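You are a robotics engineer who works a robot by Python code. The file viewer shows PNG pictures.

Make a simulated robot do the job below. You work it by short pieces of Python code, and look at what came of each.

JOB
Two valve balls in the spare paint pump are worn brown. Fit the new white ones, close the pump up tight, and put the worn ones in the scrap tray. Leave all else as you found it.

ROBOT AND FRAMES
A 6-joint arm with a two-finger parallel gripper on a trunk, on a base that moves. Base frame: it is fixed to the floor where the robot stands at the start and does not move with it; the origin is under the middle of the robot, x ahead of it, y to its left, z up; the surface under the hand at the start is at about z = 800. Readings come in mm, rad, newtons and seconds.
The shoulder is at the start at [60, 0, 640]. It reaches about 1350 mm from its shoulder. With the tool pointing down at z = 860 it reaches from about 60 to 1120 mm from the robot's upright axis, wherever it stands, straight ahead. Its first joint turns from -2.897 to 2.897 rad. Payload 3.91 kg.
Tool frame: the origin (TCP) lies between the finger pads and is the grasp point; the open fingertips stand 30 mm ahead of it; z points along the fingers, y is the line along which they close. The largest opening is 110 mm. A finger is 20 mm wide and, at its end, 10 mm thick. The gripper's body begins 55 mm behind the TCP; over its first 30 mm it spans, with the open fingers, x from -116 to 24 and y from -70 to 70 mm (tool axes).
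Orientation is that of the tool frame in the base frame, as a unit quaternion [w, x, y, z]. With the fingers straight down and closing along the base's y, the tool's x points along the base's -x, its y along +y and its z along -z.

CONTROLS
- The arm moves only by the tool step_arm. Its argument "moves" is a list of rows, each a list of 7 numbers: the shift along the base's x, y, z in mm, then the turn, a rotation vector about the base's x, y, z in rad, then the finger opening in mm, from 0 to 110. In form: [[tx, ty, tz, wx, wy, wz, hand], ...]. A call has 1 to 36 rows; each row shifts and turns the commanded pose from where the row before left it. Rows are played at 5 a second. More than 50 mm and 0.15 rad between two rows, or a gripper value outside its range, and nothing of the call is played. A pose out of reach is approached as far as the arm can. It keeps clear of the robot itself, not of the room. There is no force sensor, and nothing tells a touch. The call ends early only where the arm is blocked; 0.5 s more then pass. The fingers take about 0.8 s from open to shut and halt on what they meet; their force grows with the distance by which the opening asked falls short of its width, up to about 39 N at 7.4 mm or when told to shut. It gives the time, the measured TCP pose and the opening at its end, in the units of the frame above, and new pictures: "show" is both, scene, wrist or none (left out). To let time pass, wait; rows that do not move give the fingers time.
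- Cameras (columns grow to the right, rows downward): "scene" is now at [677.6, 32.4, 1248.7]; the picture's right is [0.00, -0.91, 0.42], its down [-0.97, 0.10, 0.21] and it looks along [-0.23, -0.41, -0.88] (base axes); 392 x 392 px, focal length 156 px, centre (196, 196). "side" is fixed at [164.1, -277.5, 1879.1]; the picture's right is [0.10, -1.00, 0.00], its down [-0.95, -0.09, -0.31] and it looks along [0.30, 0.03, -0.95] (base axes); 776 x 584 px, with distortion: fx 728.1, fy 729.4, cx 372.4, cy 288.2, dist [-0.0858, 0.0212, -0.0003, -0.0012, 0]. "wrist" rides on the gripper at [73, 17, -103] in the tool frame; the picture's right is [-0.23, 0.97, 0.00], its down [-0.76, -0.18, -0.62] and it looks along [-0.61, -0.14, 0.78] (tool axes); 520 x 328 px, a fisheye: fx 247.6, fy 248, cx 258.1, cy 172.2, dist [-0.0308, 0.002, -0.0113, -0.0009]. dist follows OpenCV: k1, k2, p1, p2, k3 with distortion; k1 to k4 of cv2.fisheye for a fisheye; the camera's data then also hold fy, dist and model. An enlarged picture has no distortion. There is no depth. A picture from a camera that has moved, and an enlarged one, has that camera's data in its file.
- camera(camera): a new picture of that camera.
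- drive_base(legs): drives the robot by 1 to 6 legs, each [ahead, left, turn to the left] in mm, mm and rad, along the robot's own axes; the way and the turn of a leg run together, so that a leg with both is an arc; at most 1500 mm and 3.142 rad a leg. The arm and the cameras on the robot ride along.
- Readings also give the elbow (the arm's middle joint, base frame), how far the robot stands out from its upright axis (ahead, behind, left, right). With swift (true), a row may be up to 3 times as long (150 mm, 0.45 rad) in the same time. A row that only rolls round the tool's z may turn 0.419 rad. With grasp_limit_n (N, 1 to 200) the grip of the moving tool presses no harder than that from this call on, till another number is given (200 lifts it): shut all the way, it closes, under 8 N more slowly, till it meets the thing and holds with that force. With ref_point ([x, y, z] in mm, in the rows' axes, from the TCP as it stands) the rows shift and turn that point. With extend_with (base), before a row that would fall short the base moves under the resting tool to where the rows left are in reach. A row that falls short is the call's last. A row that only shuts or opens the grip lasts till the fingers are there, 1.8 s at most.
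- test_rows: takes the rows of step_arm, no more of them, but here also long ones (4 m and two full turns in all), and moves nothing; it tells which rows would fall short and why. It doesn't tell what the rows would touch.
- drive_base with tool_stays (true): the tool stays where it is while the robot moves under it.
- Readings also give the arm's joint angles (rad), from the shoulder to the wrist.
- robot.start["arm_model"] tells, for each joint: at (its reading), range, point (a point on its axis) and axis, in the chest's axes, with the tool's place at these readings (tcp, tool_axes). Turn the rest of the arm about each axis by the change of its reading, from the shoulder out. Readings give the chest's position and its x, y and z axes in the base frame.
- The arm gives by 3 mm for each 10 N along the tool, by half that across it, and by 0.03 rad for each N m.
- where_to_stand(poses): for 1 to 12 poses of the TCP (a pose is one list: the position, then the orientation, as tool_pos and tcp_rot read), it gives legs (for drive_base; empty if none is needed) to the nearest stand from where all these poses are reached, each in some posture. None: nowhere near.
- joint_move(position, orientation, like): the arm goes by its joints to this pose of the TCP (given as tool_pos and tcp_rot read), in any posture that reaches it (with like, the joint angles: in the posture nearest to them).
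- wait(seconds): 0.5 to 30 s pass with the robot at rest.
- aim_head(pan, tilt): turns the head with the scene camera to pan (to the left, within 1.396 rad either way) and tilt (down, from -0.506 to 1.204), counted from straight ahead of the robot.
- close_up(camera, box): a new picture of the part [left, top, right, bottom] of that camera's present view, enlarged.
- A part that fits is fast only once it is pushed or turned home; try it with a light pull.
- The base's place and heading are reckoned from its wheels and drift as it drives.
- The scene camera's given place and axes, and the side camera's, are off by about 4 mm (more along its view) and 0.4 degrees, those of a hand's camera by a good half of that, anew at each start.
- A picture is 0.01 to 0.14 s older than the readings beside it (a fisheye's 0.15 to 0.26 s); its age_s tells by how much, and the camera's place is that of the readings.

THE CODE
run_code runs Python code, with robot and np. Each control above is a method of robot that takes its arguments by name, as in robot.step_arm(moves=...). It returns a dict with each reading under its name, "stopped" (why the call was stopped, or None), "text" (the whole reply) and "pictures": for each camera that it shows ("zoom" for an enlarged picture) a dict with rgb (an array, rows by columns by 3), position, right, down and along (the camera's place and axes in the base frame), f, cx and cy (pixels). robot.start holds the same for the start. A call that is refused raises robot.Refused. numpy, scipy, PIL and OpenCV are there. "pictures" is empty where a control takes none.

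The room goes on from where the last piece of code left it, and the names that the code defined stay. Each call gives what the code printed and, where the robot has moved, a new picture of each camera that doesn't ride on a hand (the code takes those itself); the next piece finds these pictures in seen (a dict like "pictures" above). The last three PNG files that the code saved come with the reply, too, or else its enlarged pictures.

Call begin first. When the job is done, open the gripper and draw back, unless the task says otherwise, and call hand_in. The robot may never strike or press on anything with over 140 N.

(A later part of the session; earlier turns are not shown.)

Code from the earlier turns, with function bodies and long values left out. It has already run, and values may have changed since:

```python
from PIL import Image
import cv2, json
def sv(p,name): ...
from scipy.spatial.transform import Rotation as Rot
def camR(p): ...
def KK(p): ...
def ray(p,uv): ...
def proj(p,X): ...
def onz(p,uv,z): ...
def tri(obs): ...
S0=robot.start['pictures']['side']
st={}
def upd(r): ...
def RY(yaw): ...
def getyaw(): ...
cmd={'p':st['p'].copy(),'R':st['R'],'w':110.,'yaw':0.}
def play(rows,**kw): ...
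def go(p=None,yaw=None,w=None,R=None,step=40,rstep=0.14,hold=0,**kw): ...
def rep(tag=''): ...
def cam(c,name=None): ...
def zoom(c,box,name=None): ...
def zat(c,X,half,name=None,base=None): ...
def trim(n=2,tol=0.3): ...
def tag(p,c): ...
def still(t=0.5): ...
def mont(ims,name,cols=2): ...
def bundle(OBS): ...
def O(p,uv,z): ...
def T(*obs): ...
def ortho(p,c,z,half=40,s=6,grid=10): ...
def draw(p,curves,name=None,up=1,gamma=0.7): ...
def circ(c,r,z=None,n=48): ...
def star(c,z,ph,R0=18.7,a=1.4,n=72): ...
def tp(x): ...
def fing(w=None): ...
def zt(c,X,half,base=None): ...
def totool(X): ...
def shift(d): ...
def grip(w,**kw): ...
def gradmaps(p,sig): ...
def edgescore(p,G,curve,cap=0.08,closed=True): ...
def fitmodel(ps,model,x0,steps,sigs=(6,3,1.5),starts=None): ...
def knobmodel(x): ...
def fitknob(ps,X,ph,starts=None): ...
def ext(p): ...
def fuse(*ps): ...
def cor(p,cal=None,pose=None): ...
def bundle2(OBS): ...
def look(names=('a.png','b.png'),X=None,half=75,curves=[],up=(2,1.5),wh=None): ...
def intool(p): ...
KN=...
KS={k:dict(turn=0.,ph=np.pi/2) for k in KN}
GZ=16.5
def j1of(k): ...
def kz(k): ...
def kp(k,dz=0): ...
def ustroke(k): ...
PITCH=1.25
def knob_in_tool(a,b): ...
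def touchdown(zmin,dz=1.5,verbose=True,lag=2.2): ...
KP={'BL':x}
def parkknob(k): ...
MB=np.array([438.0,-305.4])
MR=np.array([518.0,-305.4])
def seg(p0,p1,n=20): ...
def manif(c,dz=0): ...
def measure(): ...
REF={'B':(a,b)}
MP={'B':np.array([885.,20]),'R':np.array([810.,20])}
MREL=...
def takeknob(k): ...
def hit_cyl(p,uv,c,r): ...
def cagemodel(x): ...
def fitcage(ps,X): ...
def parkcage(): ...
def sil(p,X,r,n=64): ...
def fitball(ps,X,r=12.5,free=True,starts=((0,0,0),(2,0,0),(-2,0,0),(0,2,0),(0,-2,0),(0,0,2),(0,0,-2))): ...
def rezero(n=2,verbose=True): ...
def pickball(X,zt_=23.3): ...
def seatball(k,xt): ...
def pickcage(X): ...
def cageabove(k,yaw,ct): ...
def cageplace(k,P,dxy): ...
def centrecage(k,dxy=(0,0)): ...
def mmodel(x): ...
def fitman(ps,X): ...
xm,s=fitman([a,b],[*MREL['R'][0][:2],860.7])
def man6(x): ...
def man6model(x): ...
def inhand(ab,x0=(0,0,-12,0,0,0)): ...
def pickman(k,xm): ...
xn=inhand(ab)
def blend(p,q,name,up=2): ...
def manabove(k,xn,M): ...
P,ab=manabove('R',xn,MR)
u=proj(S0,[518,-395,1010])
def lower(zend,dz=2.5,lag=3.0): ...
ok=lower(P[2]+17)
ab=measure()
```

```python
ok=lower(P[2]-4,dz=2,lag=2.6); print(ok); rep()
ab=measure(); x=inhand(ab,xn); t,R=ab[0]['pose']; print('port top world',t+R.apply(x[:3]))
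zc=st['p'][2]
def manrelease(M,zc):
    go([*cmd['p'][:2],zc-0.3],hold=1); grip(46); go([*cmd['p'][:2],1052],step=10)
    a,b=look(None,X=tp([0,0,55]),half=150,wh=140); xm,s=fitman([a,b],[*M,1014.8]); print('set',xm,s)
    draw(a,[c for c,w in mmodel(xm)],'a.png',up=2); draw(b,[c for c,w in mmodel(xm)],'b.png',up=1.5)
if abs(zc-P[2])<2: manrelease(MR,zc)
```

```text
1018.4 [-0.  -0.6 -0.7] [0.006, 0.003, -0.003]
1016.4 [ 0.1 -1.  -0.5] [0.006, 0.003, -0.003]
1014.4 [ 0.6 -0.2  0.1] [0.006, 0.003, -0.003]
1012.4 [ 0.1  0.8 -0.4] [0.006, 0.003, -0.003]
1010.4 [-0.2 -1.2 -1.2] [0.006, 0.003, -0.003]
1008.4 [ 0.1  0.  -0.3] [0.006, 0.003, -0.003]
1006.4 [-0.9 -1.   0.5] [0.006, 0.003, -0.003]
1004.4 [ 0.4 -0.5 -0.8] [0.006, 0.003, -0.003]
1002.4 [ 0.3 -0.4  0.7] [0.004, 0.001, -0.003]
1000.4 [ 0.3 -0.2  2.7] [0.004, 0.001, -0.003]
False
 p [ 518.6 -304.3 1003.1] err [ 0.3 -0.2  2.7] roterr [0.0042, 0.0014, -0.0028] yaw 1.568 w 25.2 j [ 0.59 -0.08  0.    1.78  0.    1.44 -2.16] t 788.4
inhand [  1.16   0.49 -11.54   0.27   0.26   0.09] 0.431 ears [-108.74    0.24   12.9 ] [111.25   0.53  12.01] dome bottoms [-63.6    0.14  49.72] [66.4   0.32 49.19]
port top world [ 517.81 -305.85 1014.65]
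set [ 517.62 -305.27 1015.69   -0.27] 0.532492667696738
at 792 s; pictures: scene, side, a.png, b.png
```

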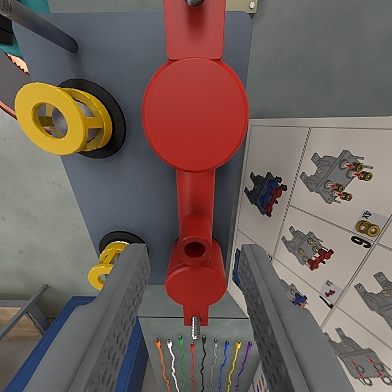

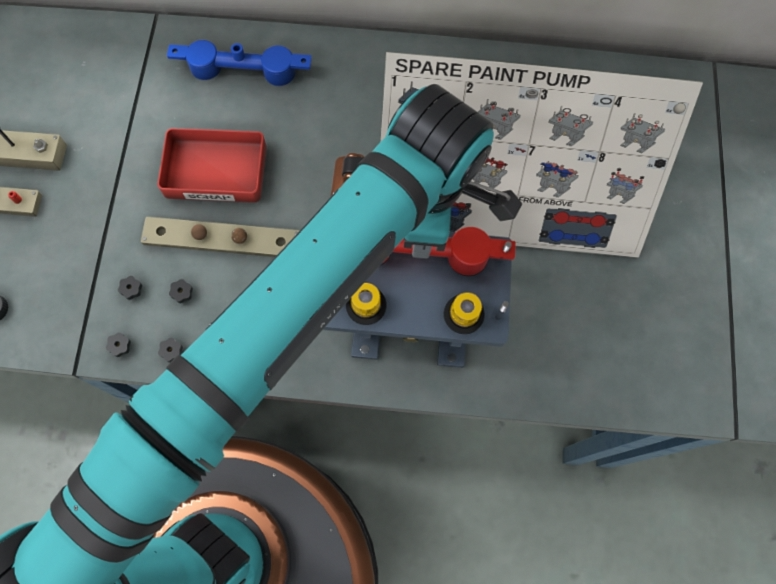

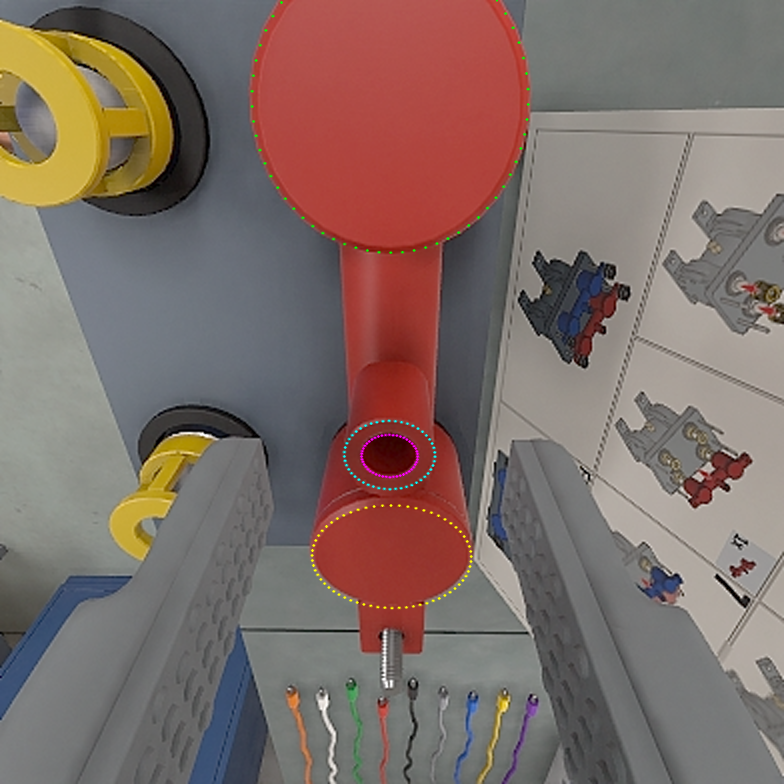

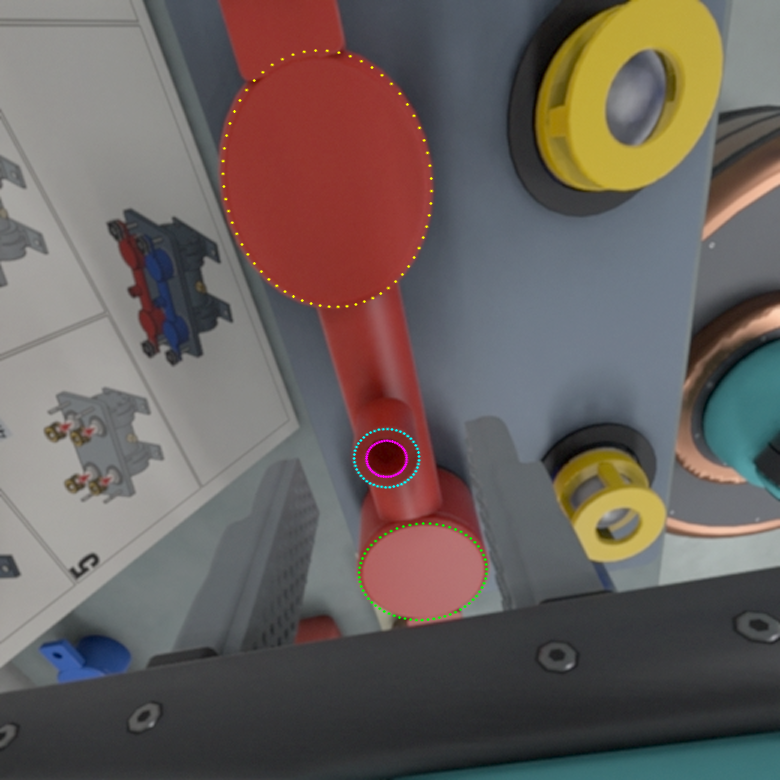

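```python
go([*MR,1085]); go([518,20,1085]); go([*MP['B'],1000]); go([*MREL['B'][0][:2],897],step=25); rezero(2)
a,b=look(None,X=tp([0,0,55]),half=150,wh=140); xm,s=fitman([a,b],[*MREL['B'][0][:2],860.7]); print(xm,s)
draw(a,[c for c,w in mmodel(xm)],'c.png',up=1.5)
assert np.linalg.norm(xm[:2]-MREL['B'][0][:2])<2.5 and abs(xm[3])<1.5
ab=pickman('B',np.array([xm[0],xm[1],(xm[2]+861)/2]))
xr=inhand(REF['B']); xn=inhand(ab)
P,ab=manabove('B',xn,MB)
u=proj(S0,[438,-395,1010]); sv(zoom('side',[u[0]-65,u[1]-49,u[0]+65,u[1]+49]),'a.png')
```

```text
rezero [-0.39 -0.46  0.31] [-0.0038, -0.002, 0.0012]
[882.95  20.13 861.62  -0.25] 0.5320627432604388
grip p [882.8  18.8 846.7] err [-0.15 -1.33 -2.31] roterr [-0.0028, -0.0028, 0.0057] yaw 1.576 w 24.8 j [-0.02  0.41  0.    1.44 -0.    1.28 -1.55] t 807.2
 p [882.1  20.5 878.1] err [-0.85  0.37 -0.91] roterr [-0.0014, -0.0014, 0.0057] yaw 1.576 w 24.8 j [-0.03  0.4   0.    1.4  -0.    1.33 -1.55] t 808.6
inhand [ -0.11   0.49 -12.61   0.47   0.37  -0.01] 0.390 ears [-109.97    0.33   12.02] [110.03   0.3   10.76] dome bottoms [-64.75   0.06  48.76] [65.24  0.04 48.01]
inhand [ -0.99   0.02 -12.77  -0.59   0.17   0.4 ] 0.402 ears [-110.93   -0.43   11.53] [109.07   0.92  10.93] dome bottoms [-65.83   0.18  48.4 ] [64.17  0.98 48.05]
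target [ 438.34 -306.3  1002.03]
rezero [ 0.24 -0.29 -0.45] [0.0025, 0.0013, -0.0058]
inhand [ -0.94   0.05 -12.93  -0.13   0.03   0.34] 0.399 ears [-110.93   -0.47   11.12] [109.07   0.67  11.01] dome bottoms [-65.91  -0.16  48.1 ] [64.09  0.52 48.04]
ears world [ 438.23 -195.63 1033.81] [ 436.34 -415.62 1034.33]
at 827 s; pictures: scene, side, c.png, a.png
```

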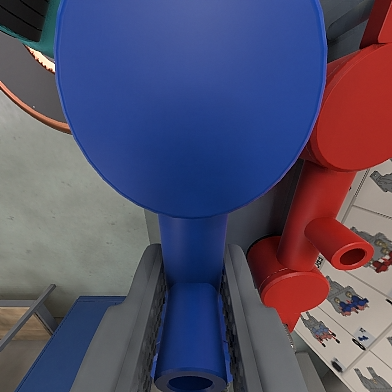

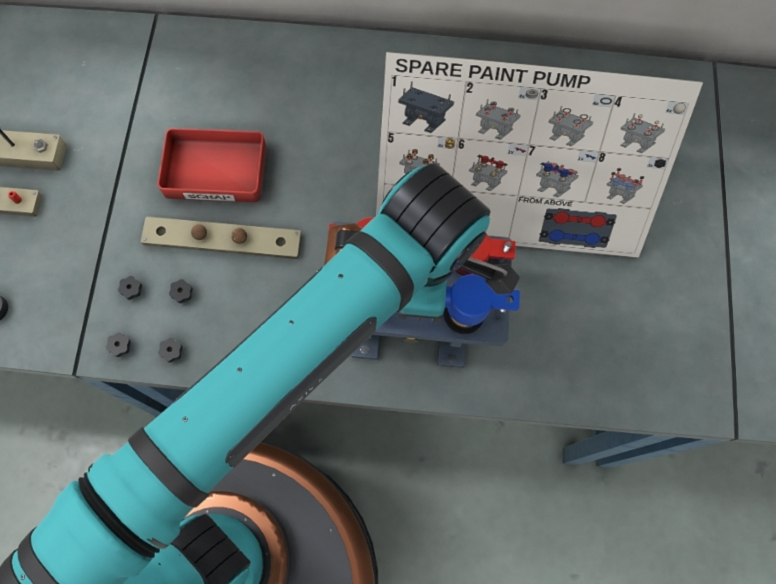

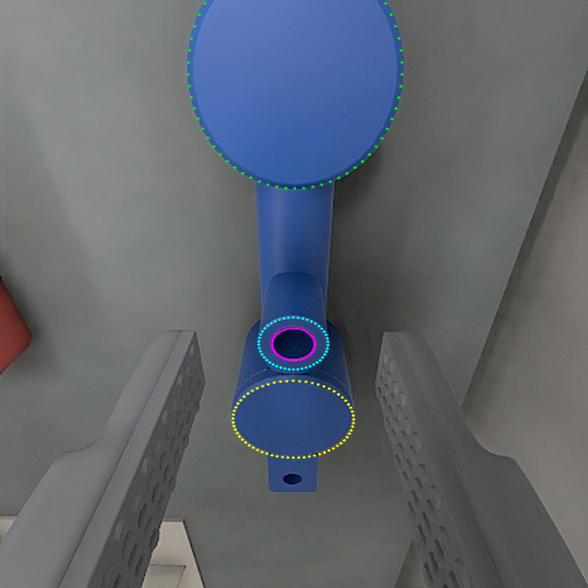

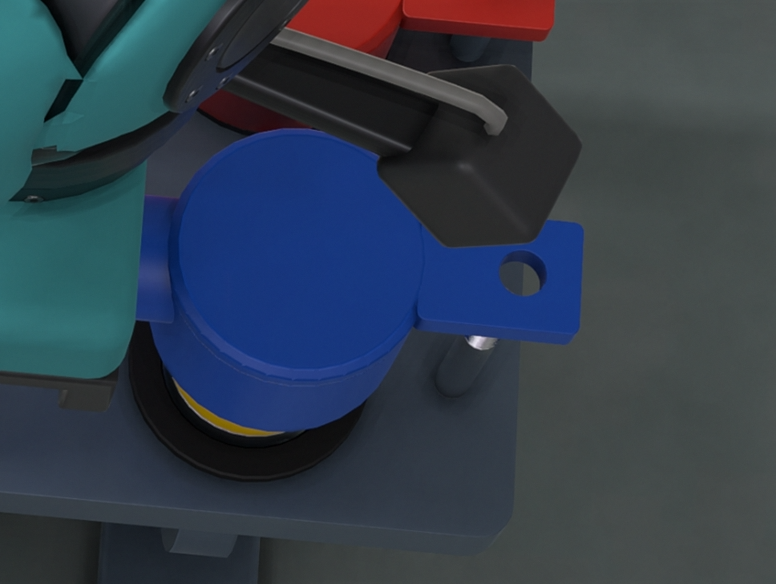

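```python
go(cmd['p']+[0.3,0.1,0],yaw=cmd['yaw']+0.006,hold=1)
ok=lower(P[2]+28); print(ok)
ab=measure(); x=inhand(ab,xn); t,R=ab[0]['pose']; f=man6(x); E=(t+R.apply(f([-110,0,24])),t+R.apply(f([110,0,24]))); print('ears world',*E)
sv(zoom('side',[u[0]-65,u[1]-49,u[0]+65,u[1]+49]),'a.png')
if ok and abs(E[0][0]-438)<1.5 and abs(E[1][0]-438)<1.5:
    ok=lower(P[2]+17); print(ok)
    ab=measure(); x=inhand(ab,xn)
    sv(zoom('side',[u[0]-65,u[1]-49,u[0]+65,u[1]+49]),'b.png')
```

```text
1042.5 [ 1.06 -0.9  -0.83] [-0.0, -0.0, -0.0]
1040.0 [ 0.06 -0.8  -0.03] [-0.0, -0.0, -0.0]
1037.5 [-0.24 -1.4  -0.43] [-0.001, -0.001, -0.0]
1035.0 [-0.34 -0.5   0.27] [-0.001, -0.001, -0.0]
1032.5 [ 0.46 -1.    1.27] [-0.0, -0.0, -0.0]
1030.0 [-0.44  0.    0.67] [-0.001, -0.001, -0.0]
True
inhand [ -0.91   0.39 -13.05   0.41   0.06   0.33] 0.393 ears [-110.89   -0.32   11.05] [109.11   0.81  10.85] dome bottoms [-65.85  -0.33  48.01] [64.15  0.34 47.89]
ears world [ 438.04 -195.73 1018.68] [ 438.33 -415.73 1019.22]
1027.5 [ 0.86 -0.1   1.07] [-0.0, -0.0, -0.0]
1025.0 [ 0.16 -0.8  -0.23] [-0.001, -0.001, -0.0]
1022.5 [-1.54  0.3  -0.73] [-0.001, -0.001, -0.0]
1020.0 [-2.04 -0.7   0.47] [-0.001, -0.001, -0.0]
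1019.0 [-1.34 -0.9  -0.03] [-0.001, -0.001, -0.0]
True
inhand [ -0.94   0.43 -13.07   0.42   0.07   0.35] 0.387 ears [-110.91   -0.31   11.06] [109.09   0.86  10.81] dome bottoms [-65.86  -0.31  48.01] [64.13  0.38 47.86]
at 835 s; pictures: scene, side, a.png, b.png
```

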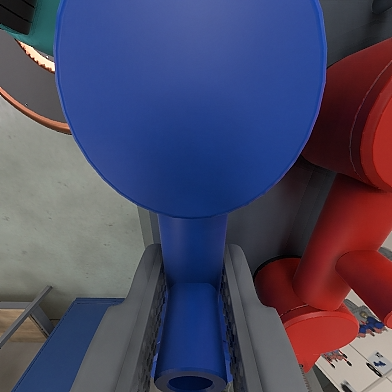

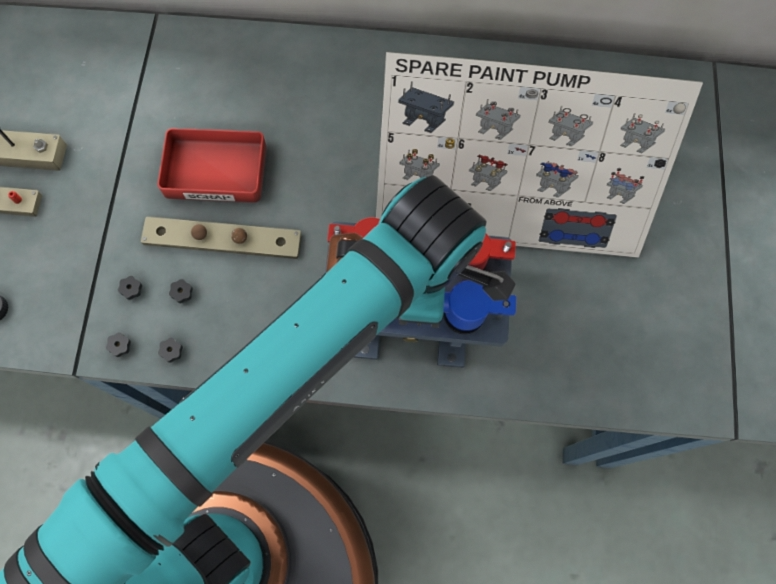

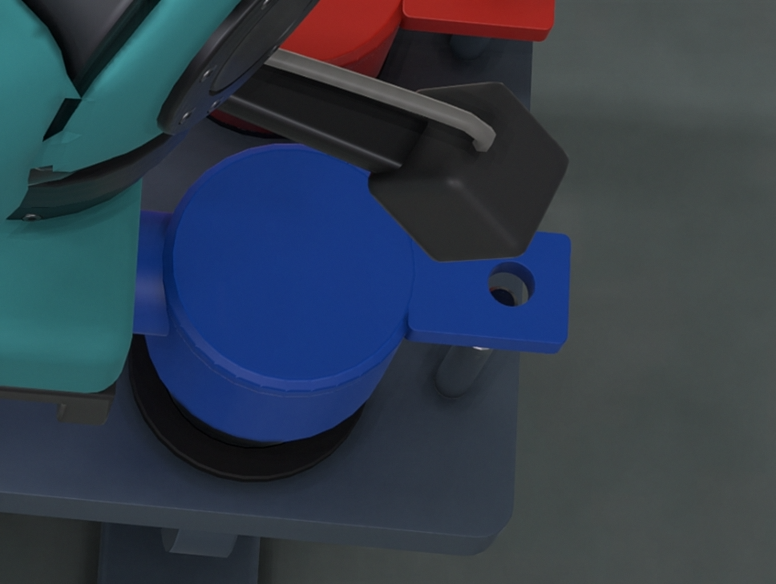

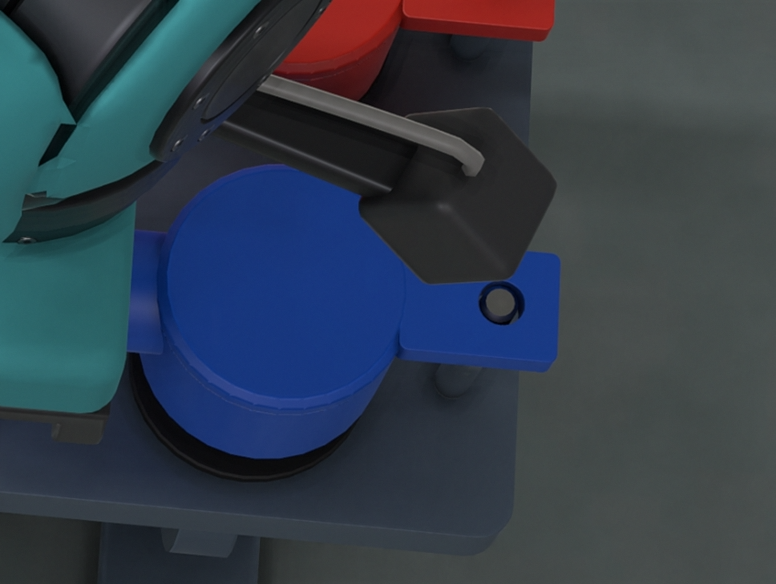

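```python
go(cmd['p']+[0.2,0.3,0])
ok=lower(P[2]-4,dz=2,lag=2.6); print(ok); rep()
ab=measure(); x=inhand(ab,xn); t,R=ab[0]['pose']; print('port top world',t+R.apply(x[:3]))
zc=st['p'][2]
if abs(zc-P[2])<2: manrelease(MB,zc)
```

```text
1017.0 [-1.04 -1.    0.77] [-0.001, -0.001, -0.0]
1015.0 [ 0.16 -1.5   1.37] [-0.0, -0.0, -0.0]
1013.0 [-0.54 -0.5   1.07] [-0.0, -0.0, -0.0]
1011.0 [-0.34 -0.1  -0.53] [-0.0, -0.0, -0.0]
1009.0 [-0.44 -0.7   0.17] [-0.0, -0.0, -0.0]
1007.0 [-0.34 -1.1   1.37] [-0.0, -0.0, -0.0]
1005.0 [-0.54 -1.1  -0.13] [-0.001, -0.001, -0.0]
1003.0 [ 0.16 -0.2  -0.63] [-0.001, -0.001, -0.0]
1001.0 [-0.44  0.4   1.27] [-0.003, -0.003, -0.0]
999.0 [-0.64  0.4   3.17] [-0.004, -0.004, -0.003]
False
 p [ 438.2 -305.5 1002.2] err [-0.64  0.4   3.17] roterr [-0.0042, -0.0043, -0.0032] yaw 1.574 w 24.8 j [ 0.68 -0.19  0.    1.88  0.    1.44 -2.26] t 841.0
inhand [ -0.93   0.45 -13.09   0.47   0.06   0.29] 0.383 ears [-110.9    -0.22   11.01] [109.1    0.77  10.8 ] dome bottoms [-65.87  -0.28  47.97] [64.13  0.3  47.84]
port top world [ 438.04 -305.12 1015.04]
set [ 438.26 -304.86 1015.26    0.03] 0.5085308449753028
at 845 s; pictures: scene, side, a.png, b.png
```

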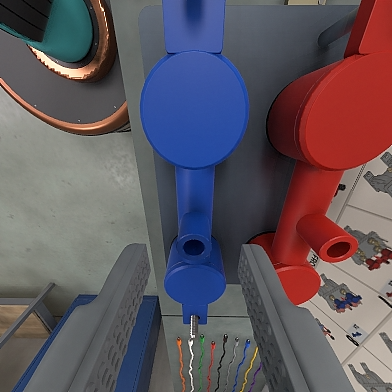

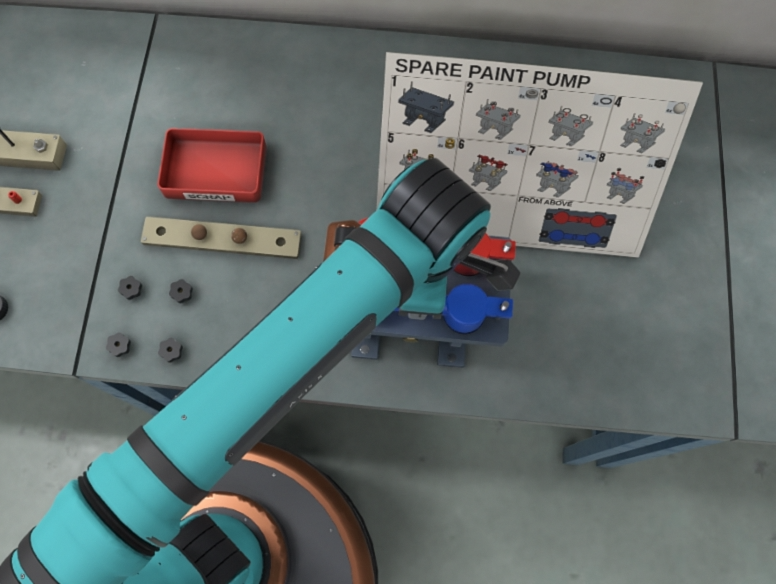

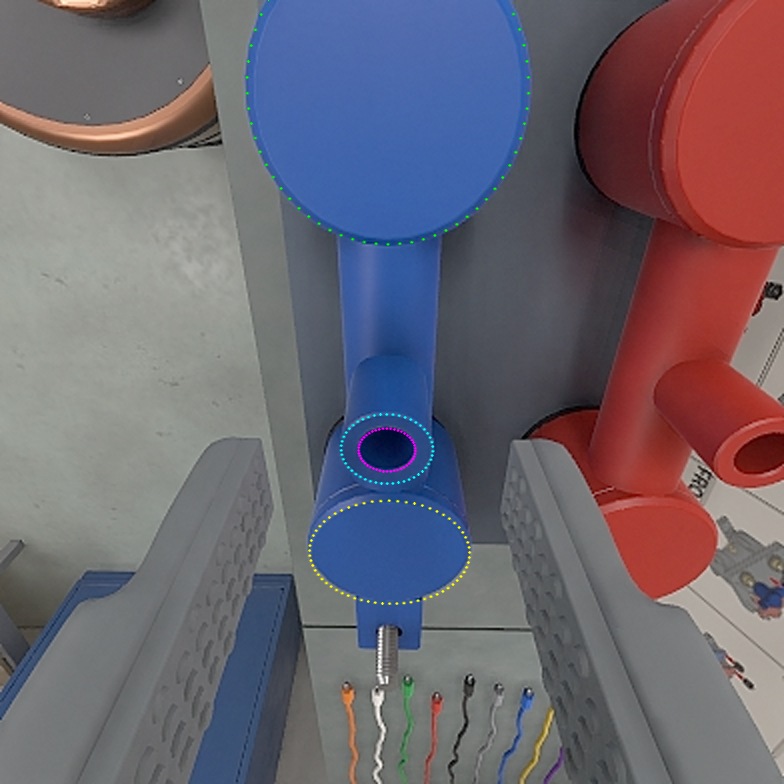

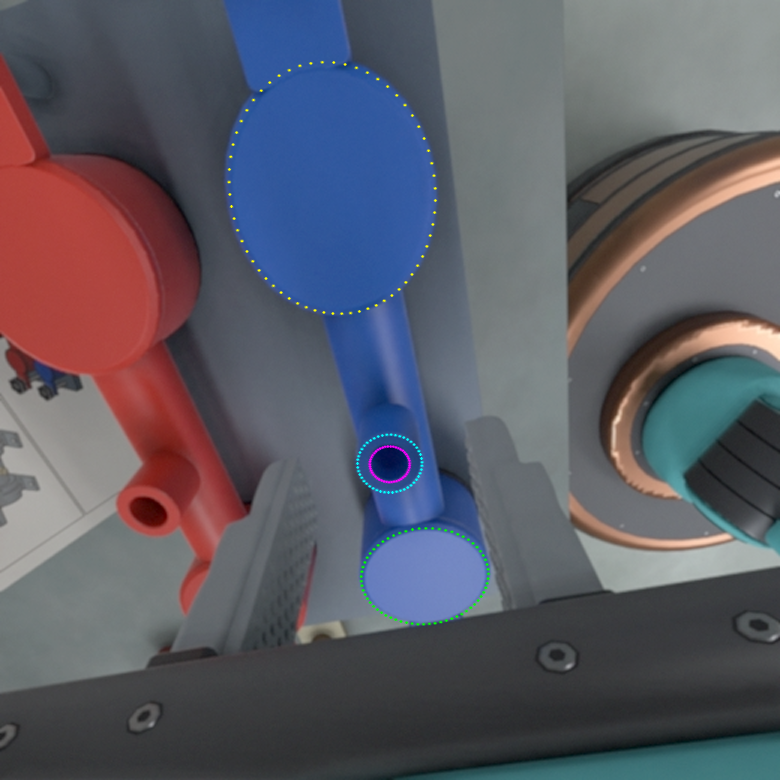

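```python
def pickknob(k):
    X=KP[k]
    go([*cmd['p'][:2],1090]); go([X[0],X[1],1090],yaw=0,w=46); go([X[0],X[1],856]); rezero(2)
    a,b=look(None,X=np.array(X[:3]),half=70); x,s=fitknob([a,b],X[:3],X[3]); print('parked knob',x,s)
    assert np.linalg.norm(x[:3]-X[:3])<3
    d=x[:2]-a['pose'][0][:2]
    go([cmd['p'][0]+d[0],cmd['p'][1]+d[1],(x[2]+819.5)/2+16.5],step=6,hold=1); grip(0,grasp_limit_n=200); still(); rep('grip')
    go(cmd['p']+[0,0,25],step=8,hold=1)
    a,b=look(None,half=60); xt,s=knob_in_tool(a,b); print('in tool',xt,s); return xt
def yaws(k):
    lo=-j1of(k)-2.65; return lo,lo+np.radians(300)
def knobabove(k,xt):
    lo,hi=yaws(k)
    go([*cmd['p'][:2],1090]); go([*KN[k][:2],1090],yaw=hi)
    P=np.array([*KN[k][:2],1020.])-cmd['R'].apply(xt[:3])
    go(P+[0,0,24],step=15); rezero(3)
    a,b=look(None,half=60,X=tp([0,0,38])); x2,s=knob_in_tool(a,b); t,R=a['pose']; print('knob world',t+R.apply(x2[:3]),'bottom',t+R.apply(x2[:3]+[0,0,19]))
    cv=[circ(KN[k],4,z) for z in (996,1003,1010.5)]+[circ(KN[k],3,1011.8)]
    draw(a,cv,'a.png',up=2); draw(b,cv,'b.png',up=1.5)
    return P,(a,b)
xt=pickknob('RR'); P,(a,b)=knobabove('RR',xt)
```

```text
rezero [1.39 2.46 0.52] [0.0001, -0.0053, 0.0]
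parked knob [471.69  50.47 820.18  -0.  ] 0.5093360943891121
grip p [471.7  52.3 837.8] err [0.45 2.52 1.46] roterr [0.002, -0.002, 0.0] yaw 0.000 w 34.8 j [-0.13 -0.26  0.    2.25  0.    1.15  0.13] t 858.0
in tool [ 0.49  0.45 17.71 -0.01] 0.5350000063476941
rezero [ 0.51 -1.19 -1.14] [-0.0025, 0.0005, 0.0018]
knob world [ 518.6  -414.37 1042.76] bottom [ 518.61 -414.32 1023.76]
at 872 s; pictures: scene, side, a.png, b.png
```

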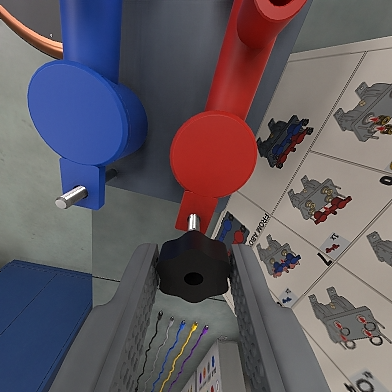

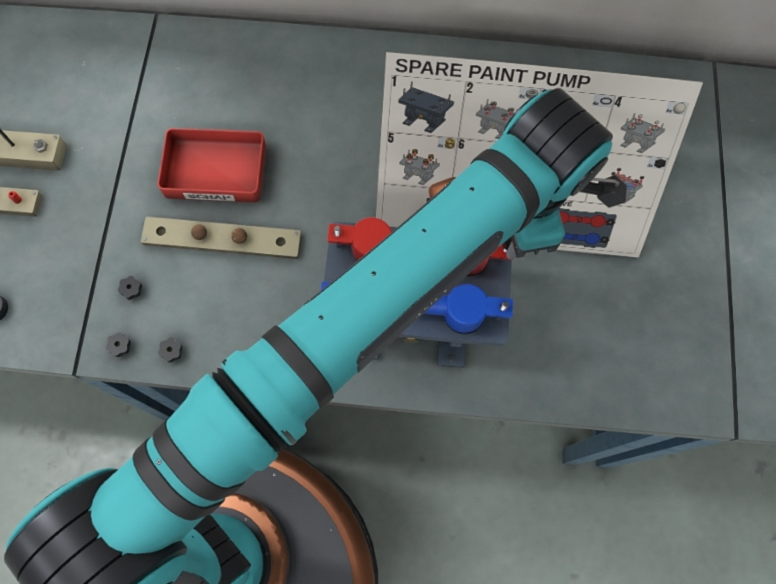

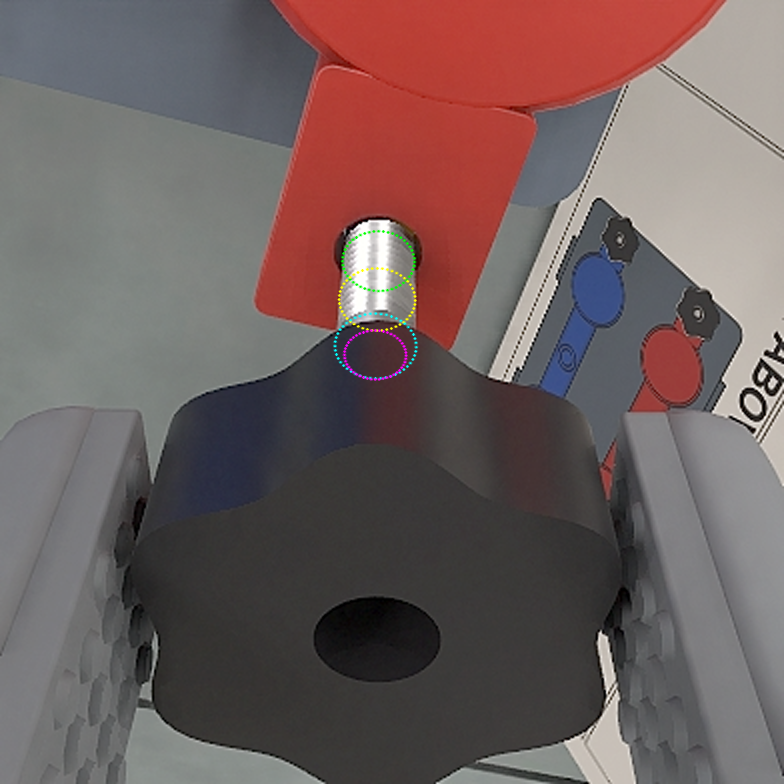

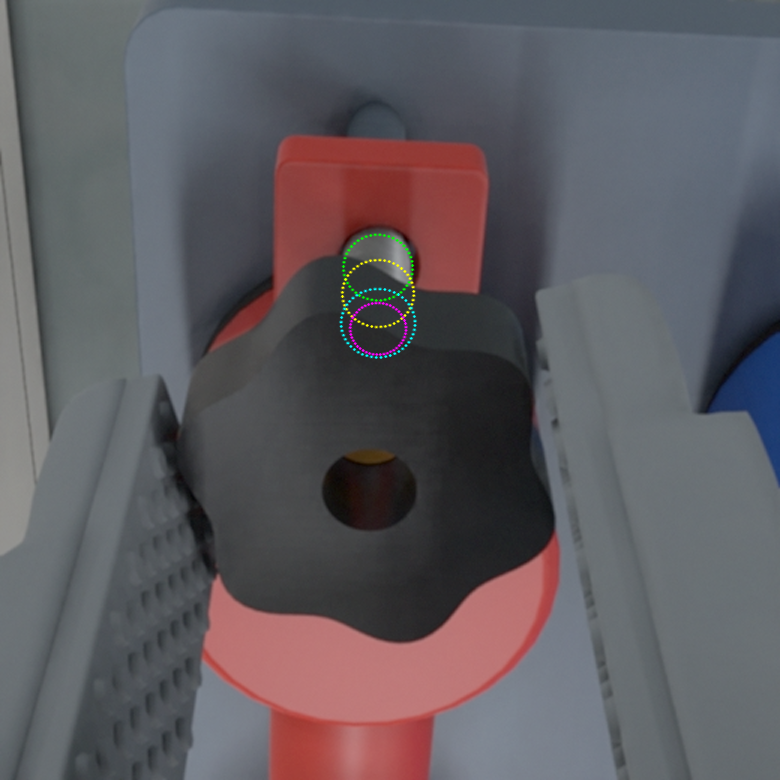

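```python
go(cmd['p']+[-0.5,-0.8,0],hold=1)
go([*cmd['p'][:2],P[2]+15],step=4,hold=1)
ok=lower(P[2]-3,dz=2,lag=2.6); print(ok,P); rep()
a,b=look(half=60); x2,s=knob_in_tool(a,b); t,R=a['pose']; print('knob world',t+R.apply(x2[:3]),x2)
```

```text
1050.7 [ 0.2  -0.09  0.39] [0.002, -0.001, -0.002]
1048.7 [0.3  1.01 0.19] [0.002, -0.001, -0.002]
1046.7 [0.2  0.31 0.09] [-0.0, -0.0, -0.002]
1044.7 [-0.2  -0.69  0.19] [0.002, -0.001, -0.002]
1042.7 [0.1  0.41 0.09] [0.004, -0.001, -0.002]
1040.7 [ 0.7  -0.39 -0.51] [0.002, -0.001, -0.002]
1038.7 [ 0.5  -0.89 -0.71] [0.002, -0.001, -0.002]
1036.7 [ 0.7  -0.39  1.59] [0.002, -0.001, -0.002]
1034.7 [ 0.8  -0.39  3.59] [0.002, -0.001, -0.002]
False [ 518.3  -414.81 1037.71]
 p [ 518.6 -416.  1038.3] err [ 0.8  -0.39  3.59] roterr [0.0016, -0.0012, -0.0019] yaw 1.847 w 34.8 j [ 0.74  0.04  0.    1.59  0.    1.51 -2.59] t 878.3
knob world [ 518.09 -416.2  1019.54] [ 0.08  0.26 18.5   0.  ]
at 879 s; pictures: scene, side, a.png, b.png
```

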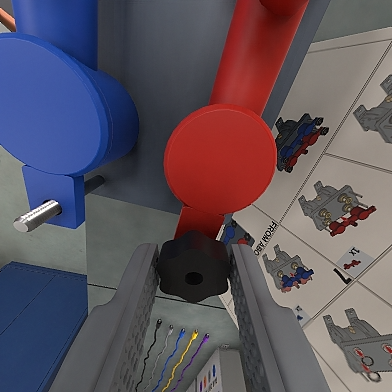

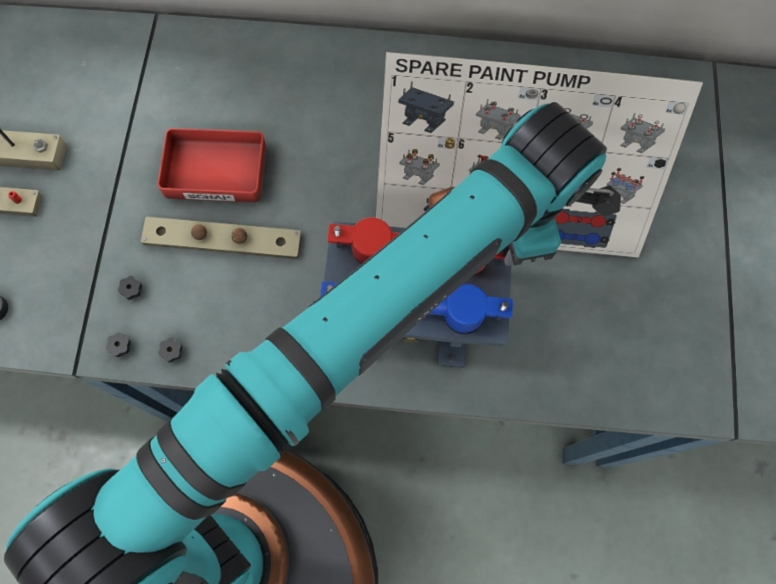

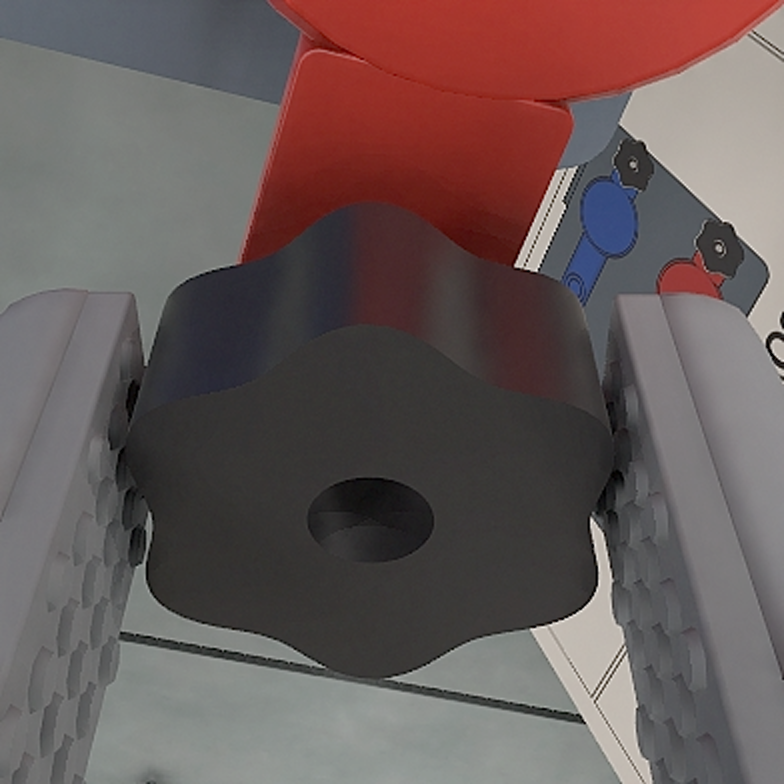

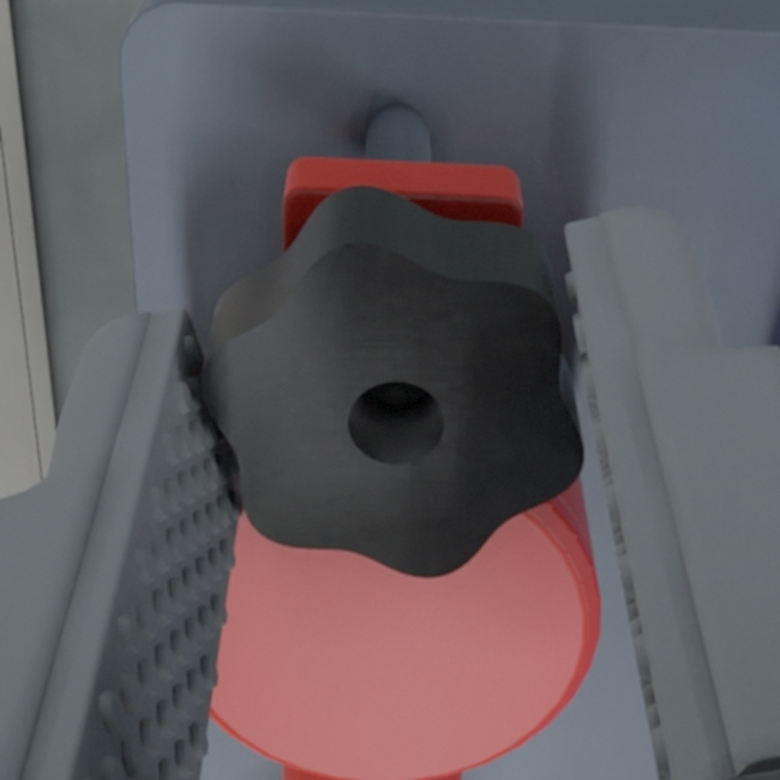

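```python
def startthread(k):
    lo,hi=yaws(k); zc=st['p'][2]; zcmd=cmd['p'][2]
    go([KN[k][0],KN[k][1],zcmd+0.3],yaw=hi-0.6,rstep=0.14); rep('a')
    r=go(yaw=lo,rstep=0.3); rep('b'); z1=st['p'][2]
    go([*KN[k][:2],z1+3],hold=1); z2=st['p'][2]; print('pull',z1,z2)
    go([*KN[k][:2],z1],hold=1)
    KS[k]['in']=hi-lo; KS[k]['ph']=lo
    return z2-z1<1.5
caught=startthread('RR'); print(caught)
if caught: grip(46)
a,b=look(half=60,up=(1.5,1)); print(fitknob([a,b],[*KN['RR'][:2],1019],cmd['yaw']))
```

```text
a p [ 518.4 -416.  1038.2] err [ 0.4  -0.6   3.19] roterr [-0.0005, -0.0028, 0.0033] yaw 1.253 w 34.8 j [ 0.74  0.04  0.    1.59  0.    1.51 -1.99] t 880.3
b p [ 519.6 -415.7 1037.2] err [ 1.6  -0.3   2.19] roterr [0.0002, 0.002, 0.0026] yaw 2.899 w 34.8 j [0.74 0.04 0.   1.59 0.   1.51 2.65] t 884.1
pull 1037.2 1037.3
True
(array([ 518.86, -415.62, 1018.5 ,   -3.38]), np.float64(0.5210890609124396))
at 886 s; pictures: scene, side, a.png, b.png
```

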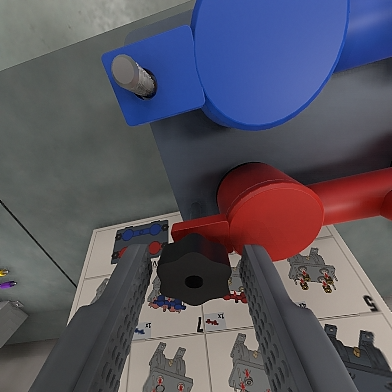

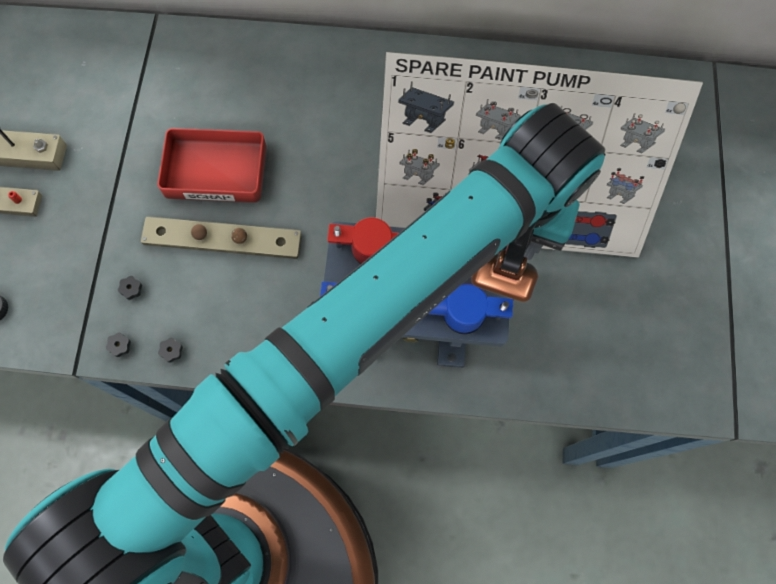

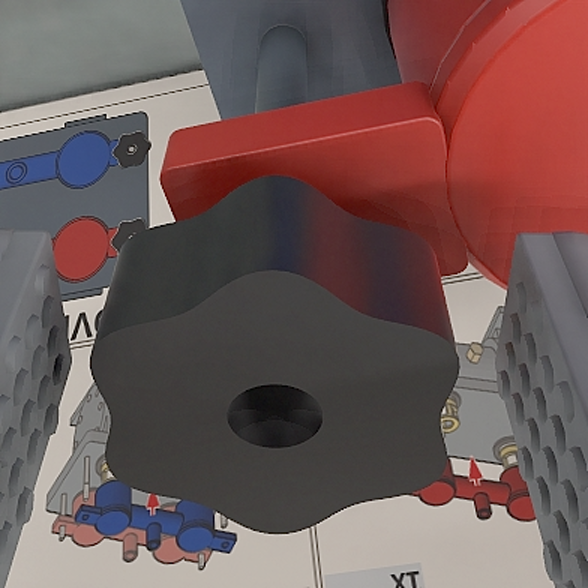

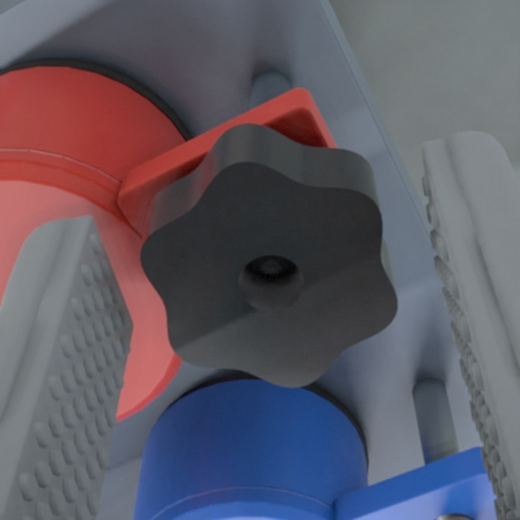

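```python
def kzin(k): return 1019.8-min(KS[k]['in']/2/np.pi,4.0)*PITCH
def dstroke(k):
    lo,hi=yaws(k)
    go([*KN[k][:2],kzin(k)+GZ],w=46); go(yaw=hi,rstep=0.4,hold=1)
    grip(0); z0=st['p'][2]; w0=st['w']
    r=go(yaw=lo,rstep=0.3); e=(st['R']*cmd['R'].inv()).as_rotvec()[2]
    KS[k]['in']+=hi-lo
    print(k,'in %.2f'%(KS[k]['in']/2/np.pi),'w',w0,st['w'],'z',z0,st['p'][2],'lag %.3f'%e,'xy',st['p'][:2],r['stopped'])
    grip(46)
    return r['stopped'] or (e>0.02)
def rundown(k):
    for i in range(3):
        if dstroke(k): break
    a,b=look(None,half=60); x,s=fitknob([a,b],[*KN[k][:2],kzin(k)],cmd['yaw']); print('now',x,s,'expected',kzin(k)); KS[k]['x']=x
    draw(b,[],'c.png')
    go([*cmd['p'][:2],1060],step=15)
rundown('RR')
xt=pickknob('RL'); P,(a,b)=knobabove('RL',xt)
```

```text
RR in 1.67 w 34.6 34.6 z 1034.3 1035.3 lag 0.001 xy [ 518.2 -416.5] None
RR in 2.50 w 34.8 34.8 z 1034.1 1031.6 lag -0.008 xy [ 518.  -416.1] None
RR in 3.33 w 34.8 34.8 z 1031.3 1030.6 lag -0.004 xy [ 518.5 -417.1] None
now [ 518.49 -415.87 1015.49   -3.39] 0.5115109109240845 expected 1015.6333333333333
rezero [1.96 0.89 1.01] [-0.0011, 0.0035, 0.0067]
parked knob [469.2  129.52 819.75  -0.02] 0.49849687234735973
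grip p [470.  129.9 837.1] err [ 1.47 -0.17  0.98] roterr [0.0, 0.008, 0.0] yaw -0.000 w 34.6 j [-0.31 -0.23  0.    2.22  0.    1.15  0.3 ] t 932.6
in tool [ 0.85  0.36 16.88  0.01] 0.5187555469980873
rezero [-0.86 -0.74  0.47] [-0.0001, -0.0005, -0.0085]
knob world [ 518.44 -193.87 1043.85] bottom [ 518.43 -193.86 1024.85]
at 948 s; pictures: scene, side, c.png, a.png, b.png
```

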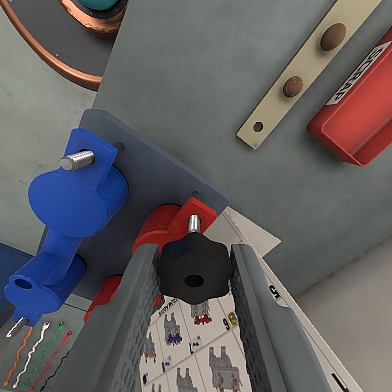

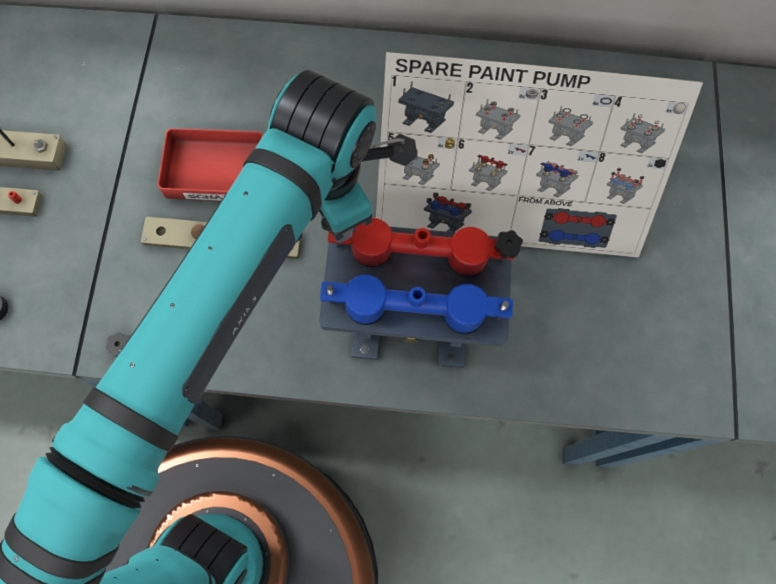

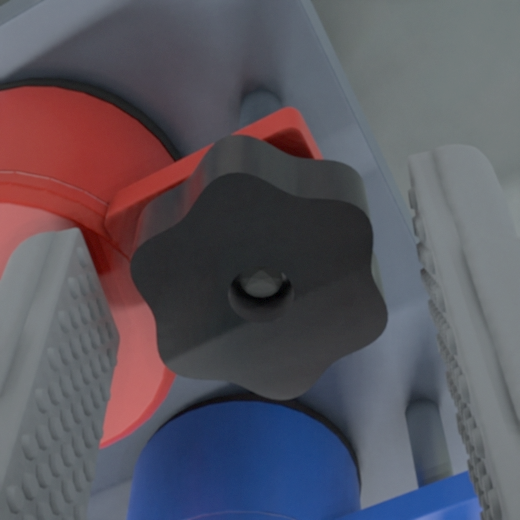

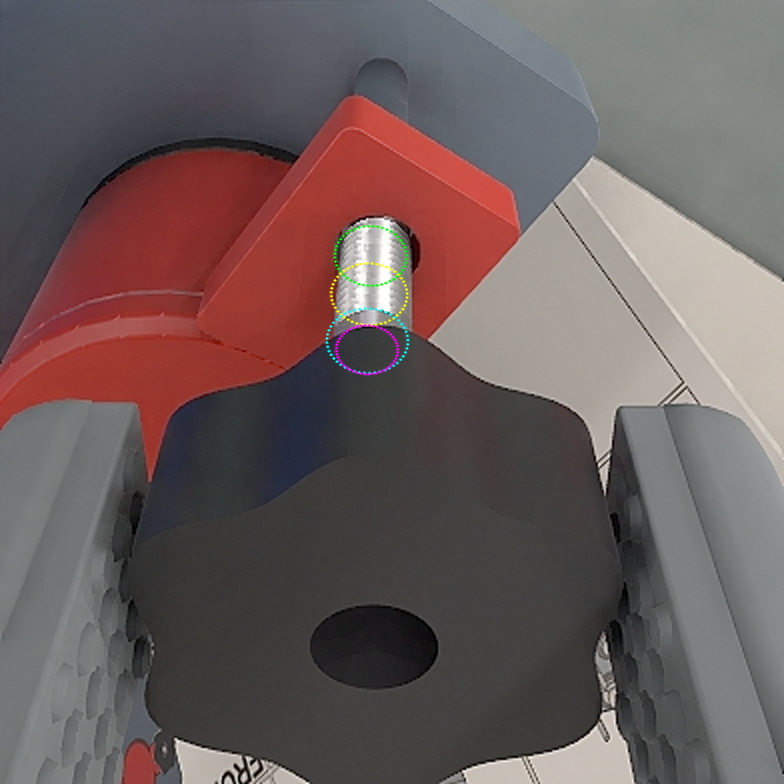

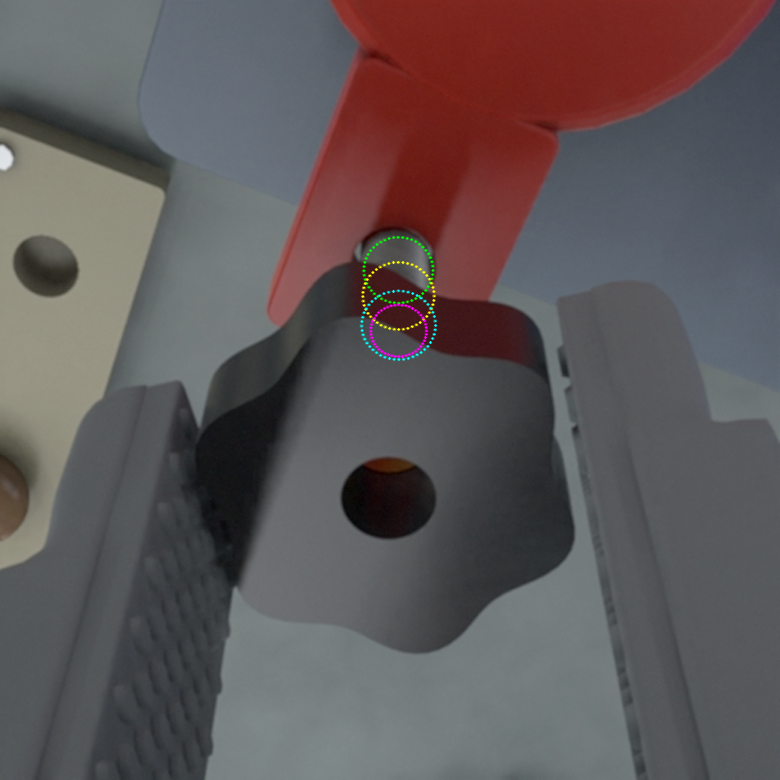

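```python
def putknob(k,P,ab):
    a,b=ab; x2,s=knob_in_tool(a,b); t,R=a['pose']; W_=t+R.apply(x2[:3]+[0,0,19])
    go(cmd['p']+np.r_[0.7*(KN[k][:2]-W_[:2]),0],hold=1)
    go([*cmd['p'][:2],P[2]+15],step=4,hold=1)
    ok=lower(P[2]-4,dz=2,lag=2.6); rep('contact')
    assert abs(st['p'][2]-P[2])<2.5, 'stopped high'
    caught=startthread(k); print('caught',caught)
    assert caught
    grip(46); rundown(k)
putknob('RL',P,(a,b))
xt=pickknob('BR'); P,(a,b)=knobabove('BR',xt)
```

```text
1049.9 [1.29 0.48 0.42] [-0.0, -0.0, -0.002]
1047.9 [-0.11 -0.52  0.52] [-0.0, -0.0, -0.002]
1045.9 [ 0.79 -0.12  0.92] [-0.0, -0.0, -0.002]
1043.9 [ 0.39 -0.42  0.42] [-0.0, -0.0, -0.002]
1041.9 [ 0.79  0.48 -0.68] [-0.0, -0.0, -0.002]
1039.9 [0.99 0.68 1.32] [-0.0, -0.0, -0.002]
1037.9 [0.99 1.18 0.52] [-0.0, -0.0, -0.002]
1035.9 [0.39 0.18 2.32] [0.001, -0.003, -0.002]
1033.9 [0.39 0.28 4.32] [-0.001, -0.002, -0.002]
contact p [ 517.9 -195.3 1038.2] err [0.39 0.28 4.32] roterr [-0.0009, -0.0018, -0.0015] yaw 2.181 w 34.6 j [ 0.4  -0.17  0.    1.8   0.    1.5  -2.58] t 953.5
a p [ 517.9 -195.3 1038.1] err [-0.1   0.1   3.92] roterr [-0.0028, -0.0, -0.0006] yaw 1.582 w 34.6 j [ 0.4  -0.17  0.    1.8  -0.    1.5  -1.99] t 955.1
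b p [ 517.6 -196.2 1036.2] err [-0.4  -0.8   2.02] roterr [0.0, 0.0, 0.0037] yaw -3.050 w 34.6 j [ 0.4  -0.17  0.    1.8   0.    1.5   2.65] t 958.9
pull 1036.2 1036.2
caught True
RL in 1.67 w 34.7 34.7 z 1037.5 1036.6 lag -0.008 xy [ 517.8 -195.6] None
RL in 2.50 w 34.8 34.8 z 1034.8 1034.0 lag -0.006 xy [ 518.8 -196.1] None
RL in 3.33 w 34.7 34.7 z 1033.1 1032.2 lag -0.010 xy [ 517.6 -196.4] None
now [ 518.43 -194.92 1015.83   -3.09] 0.4977884779318513 expected 1015.6333333333333
rezero [-0.38 -0.24 -0.59] [0.0039, -0.0017, 0.0077]
parked knob [378.79  49.55 819.08  -0.  ] 0.4790941475017939
grip p [379.   50.1 835.7] err [ 0.24  0.24 -0.09] roterr [0.006, 0.006, 0.0] yaw -0.000 w 34.8 j [-0.15 -0.43  0.    2.37  0.01  1.2   0.15] t 1006.4
in tool [-0.28  0.42 15.62 -0.  ] 0.5222415166984571
rezero [-1.76  1.57  1.43] [0.0012, -0.0024, -0.0033]
knob world [ 438.04 -414.47 1044.15] bottom [ 437.99 -414.49 1025.15]
at 1021 s; pictures: scene, side, c.png, a.png, b.png
```

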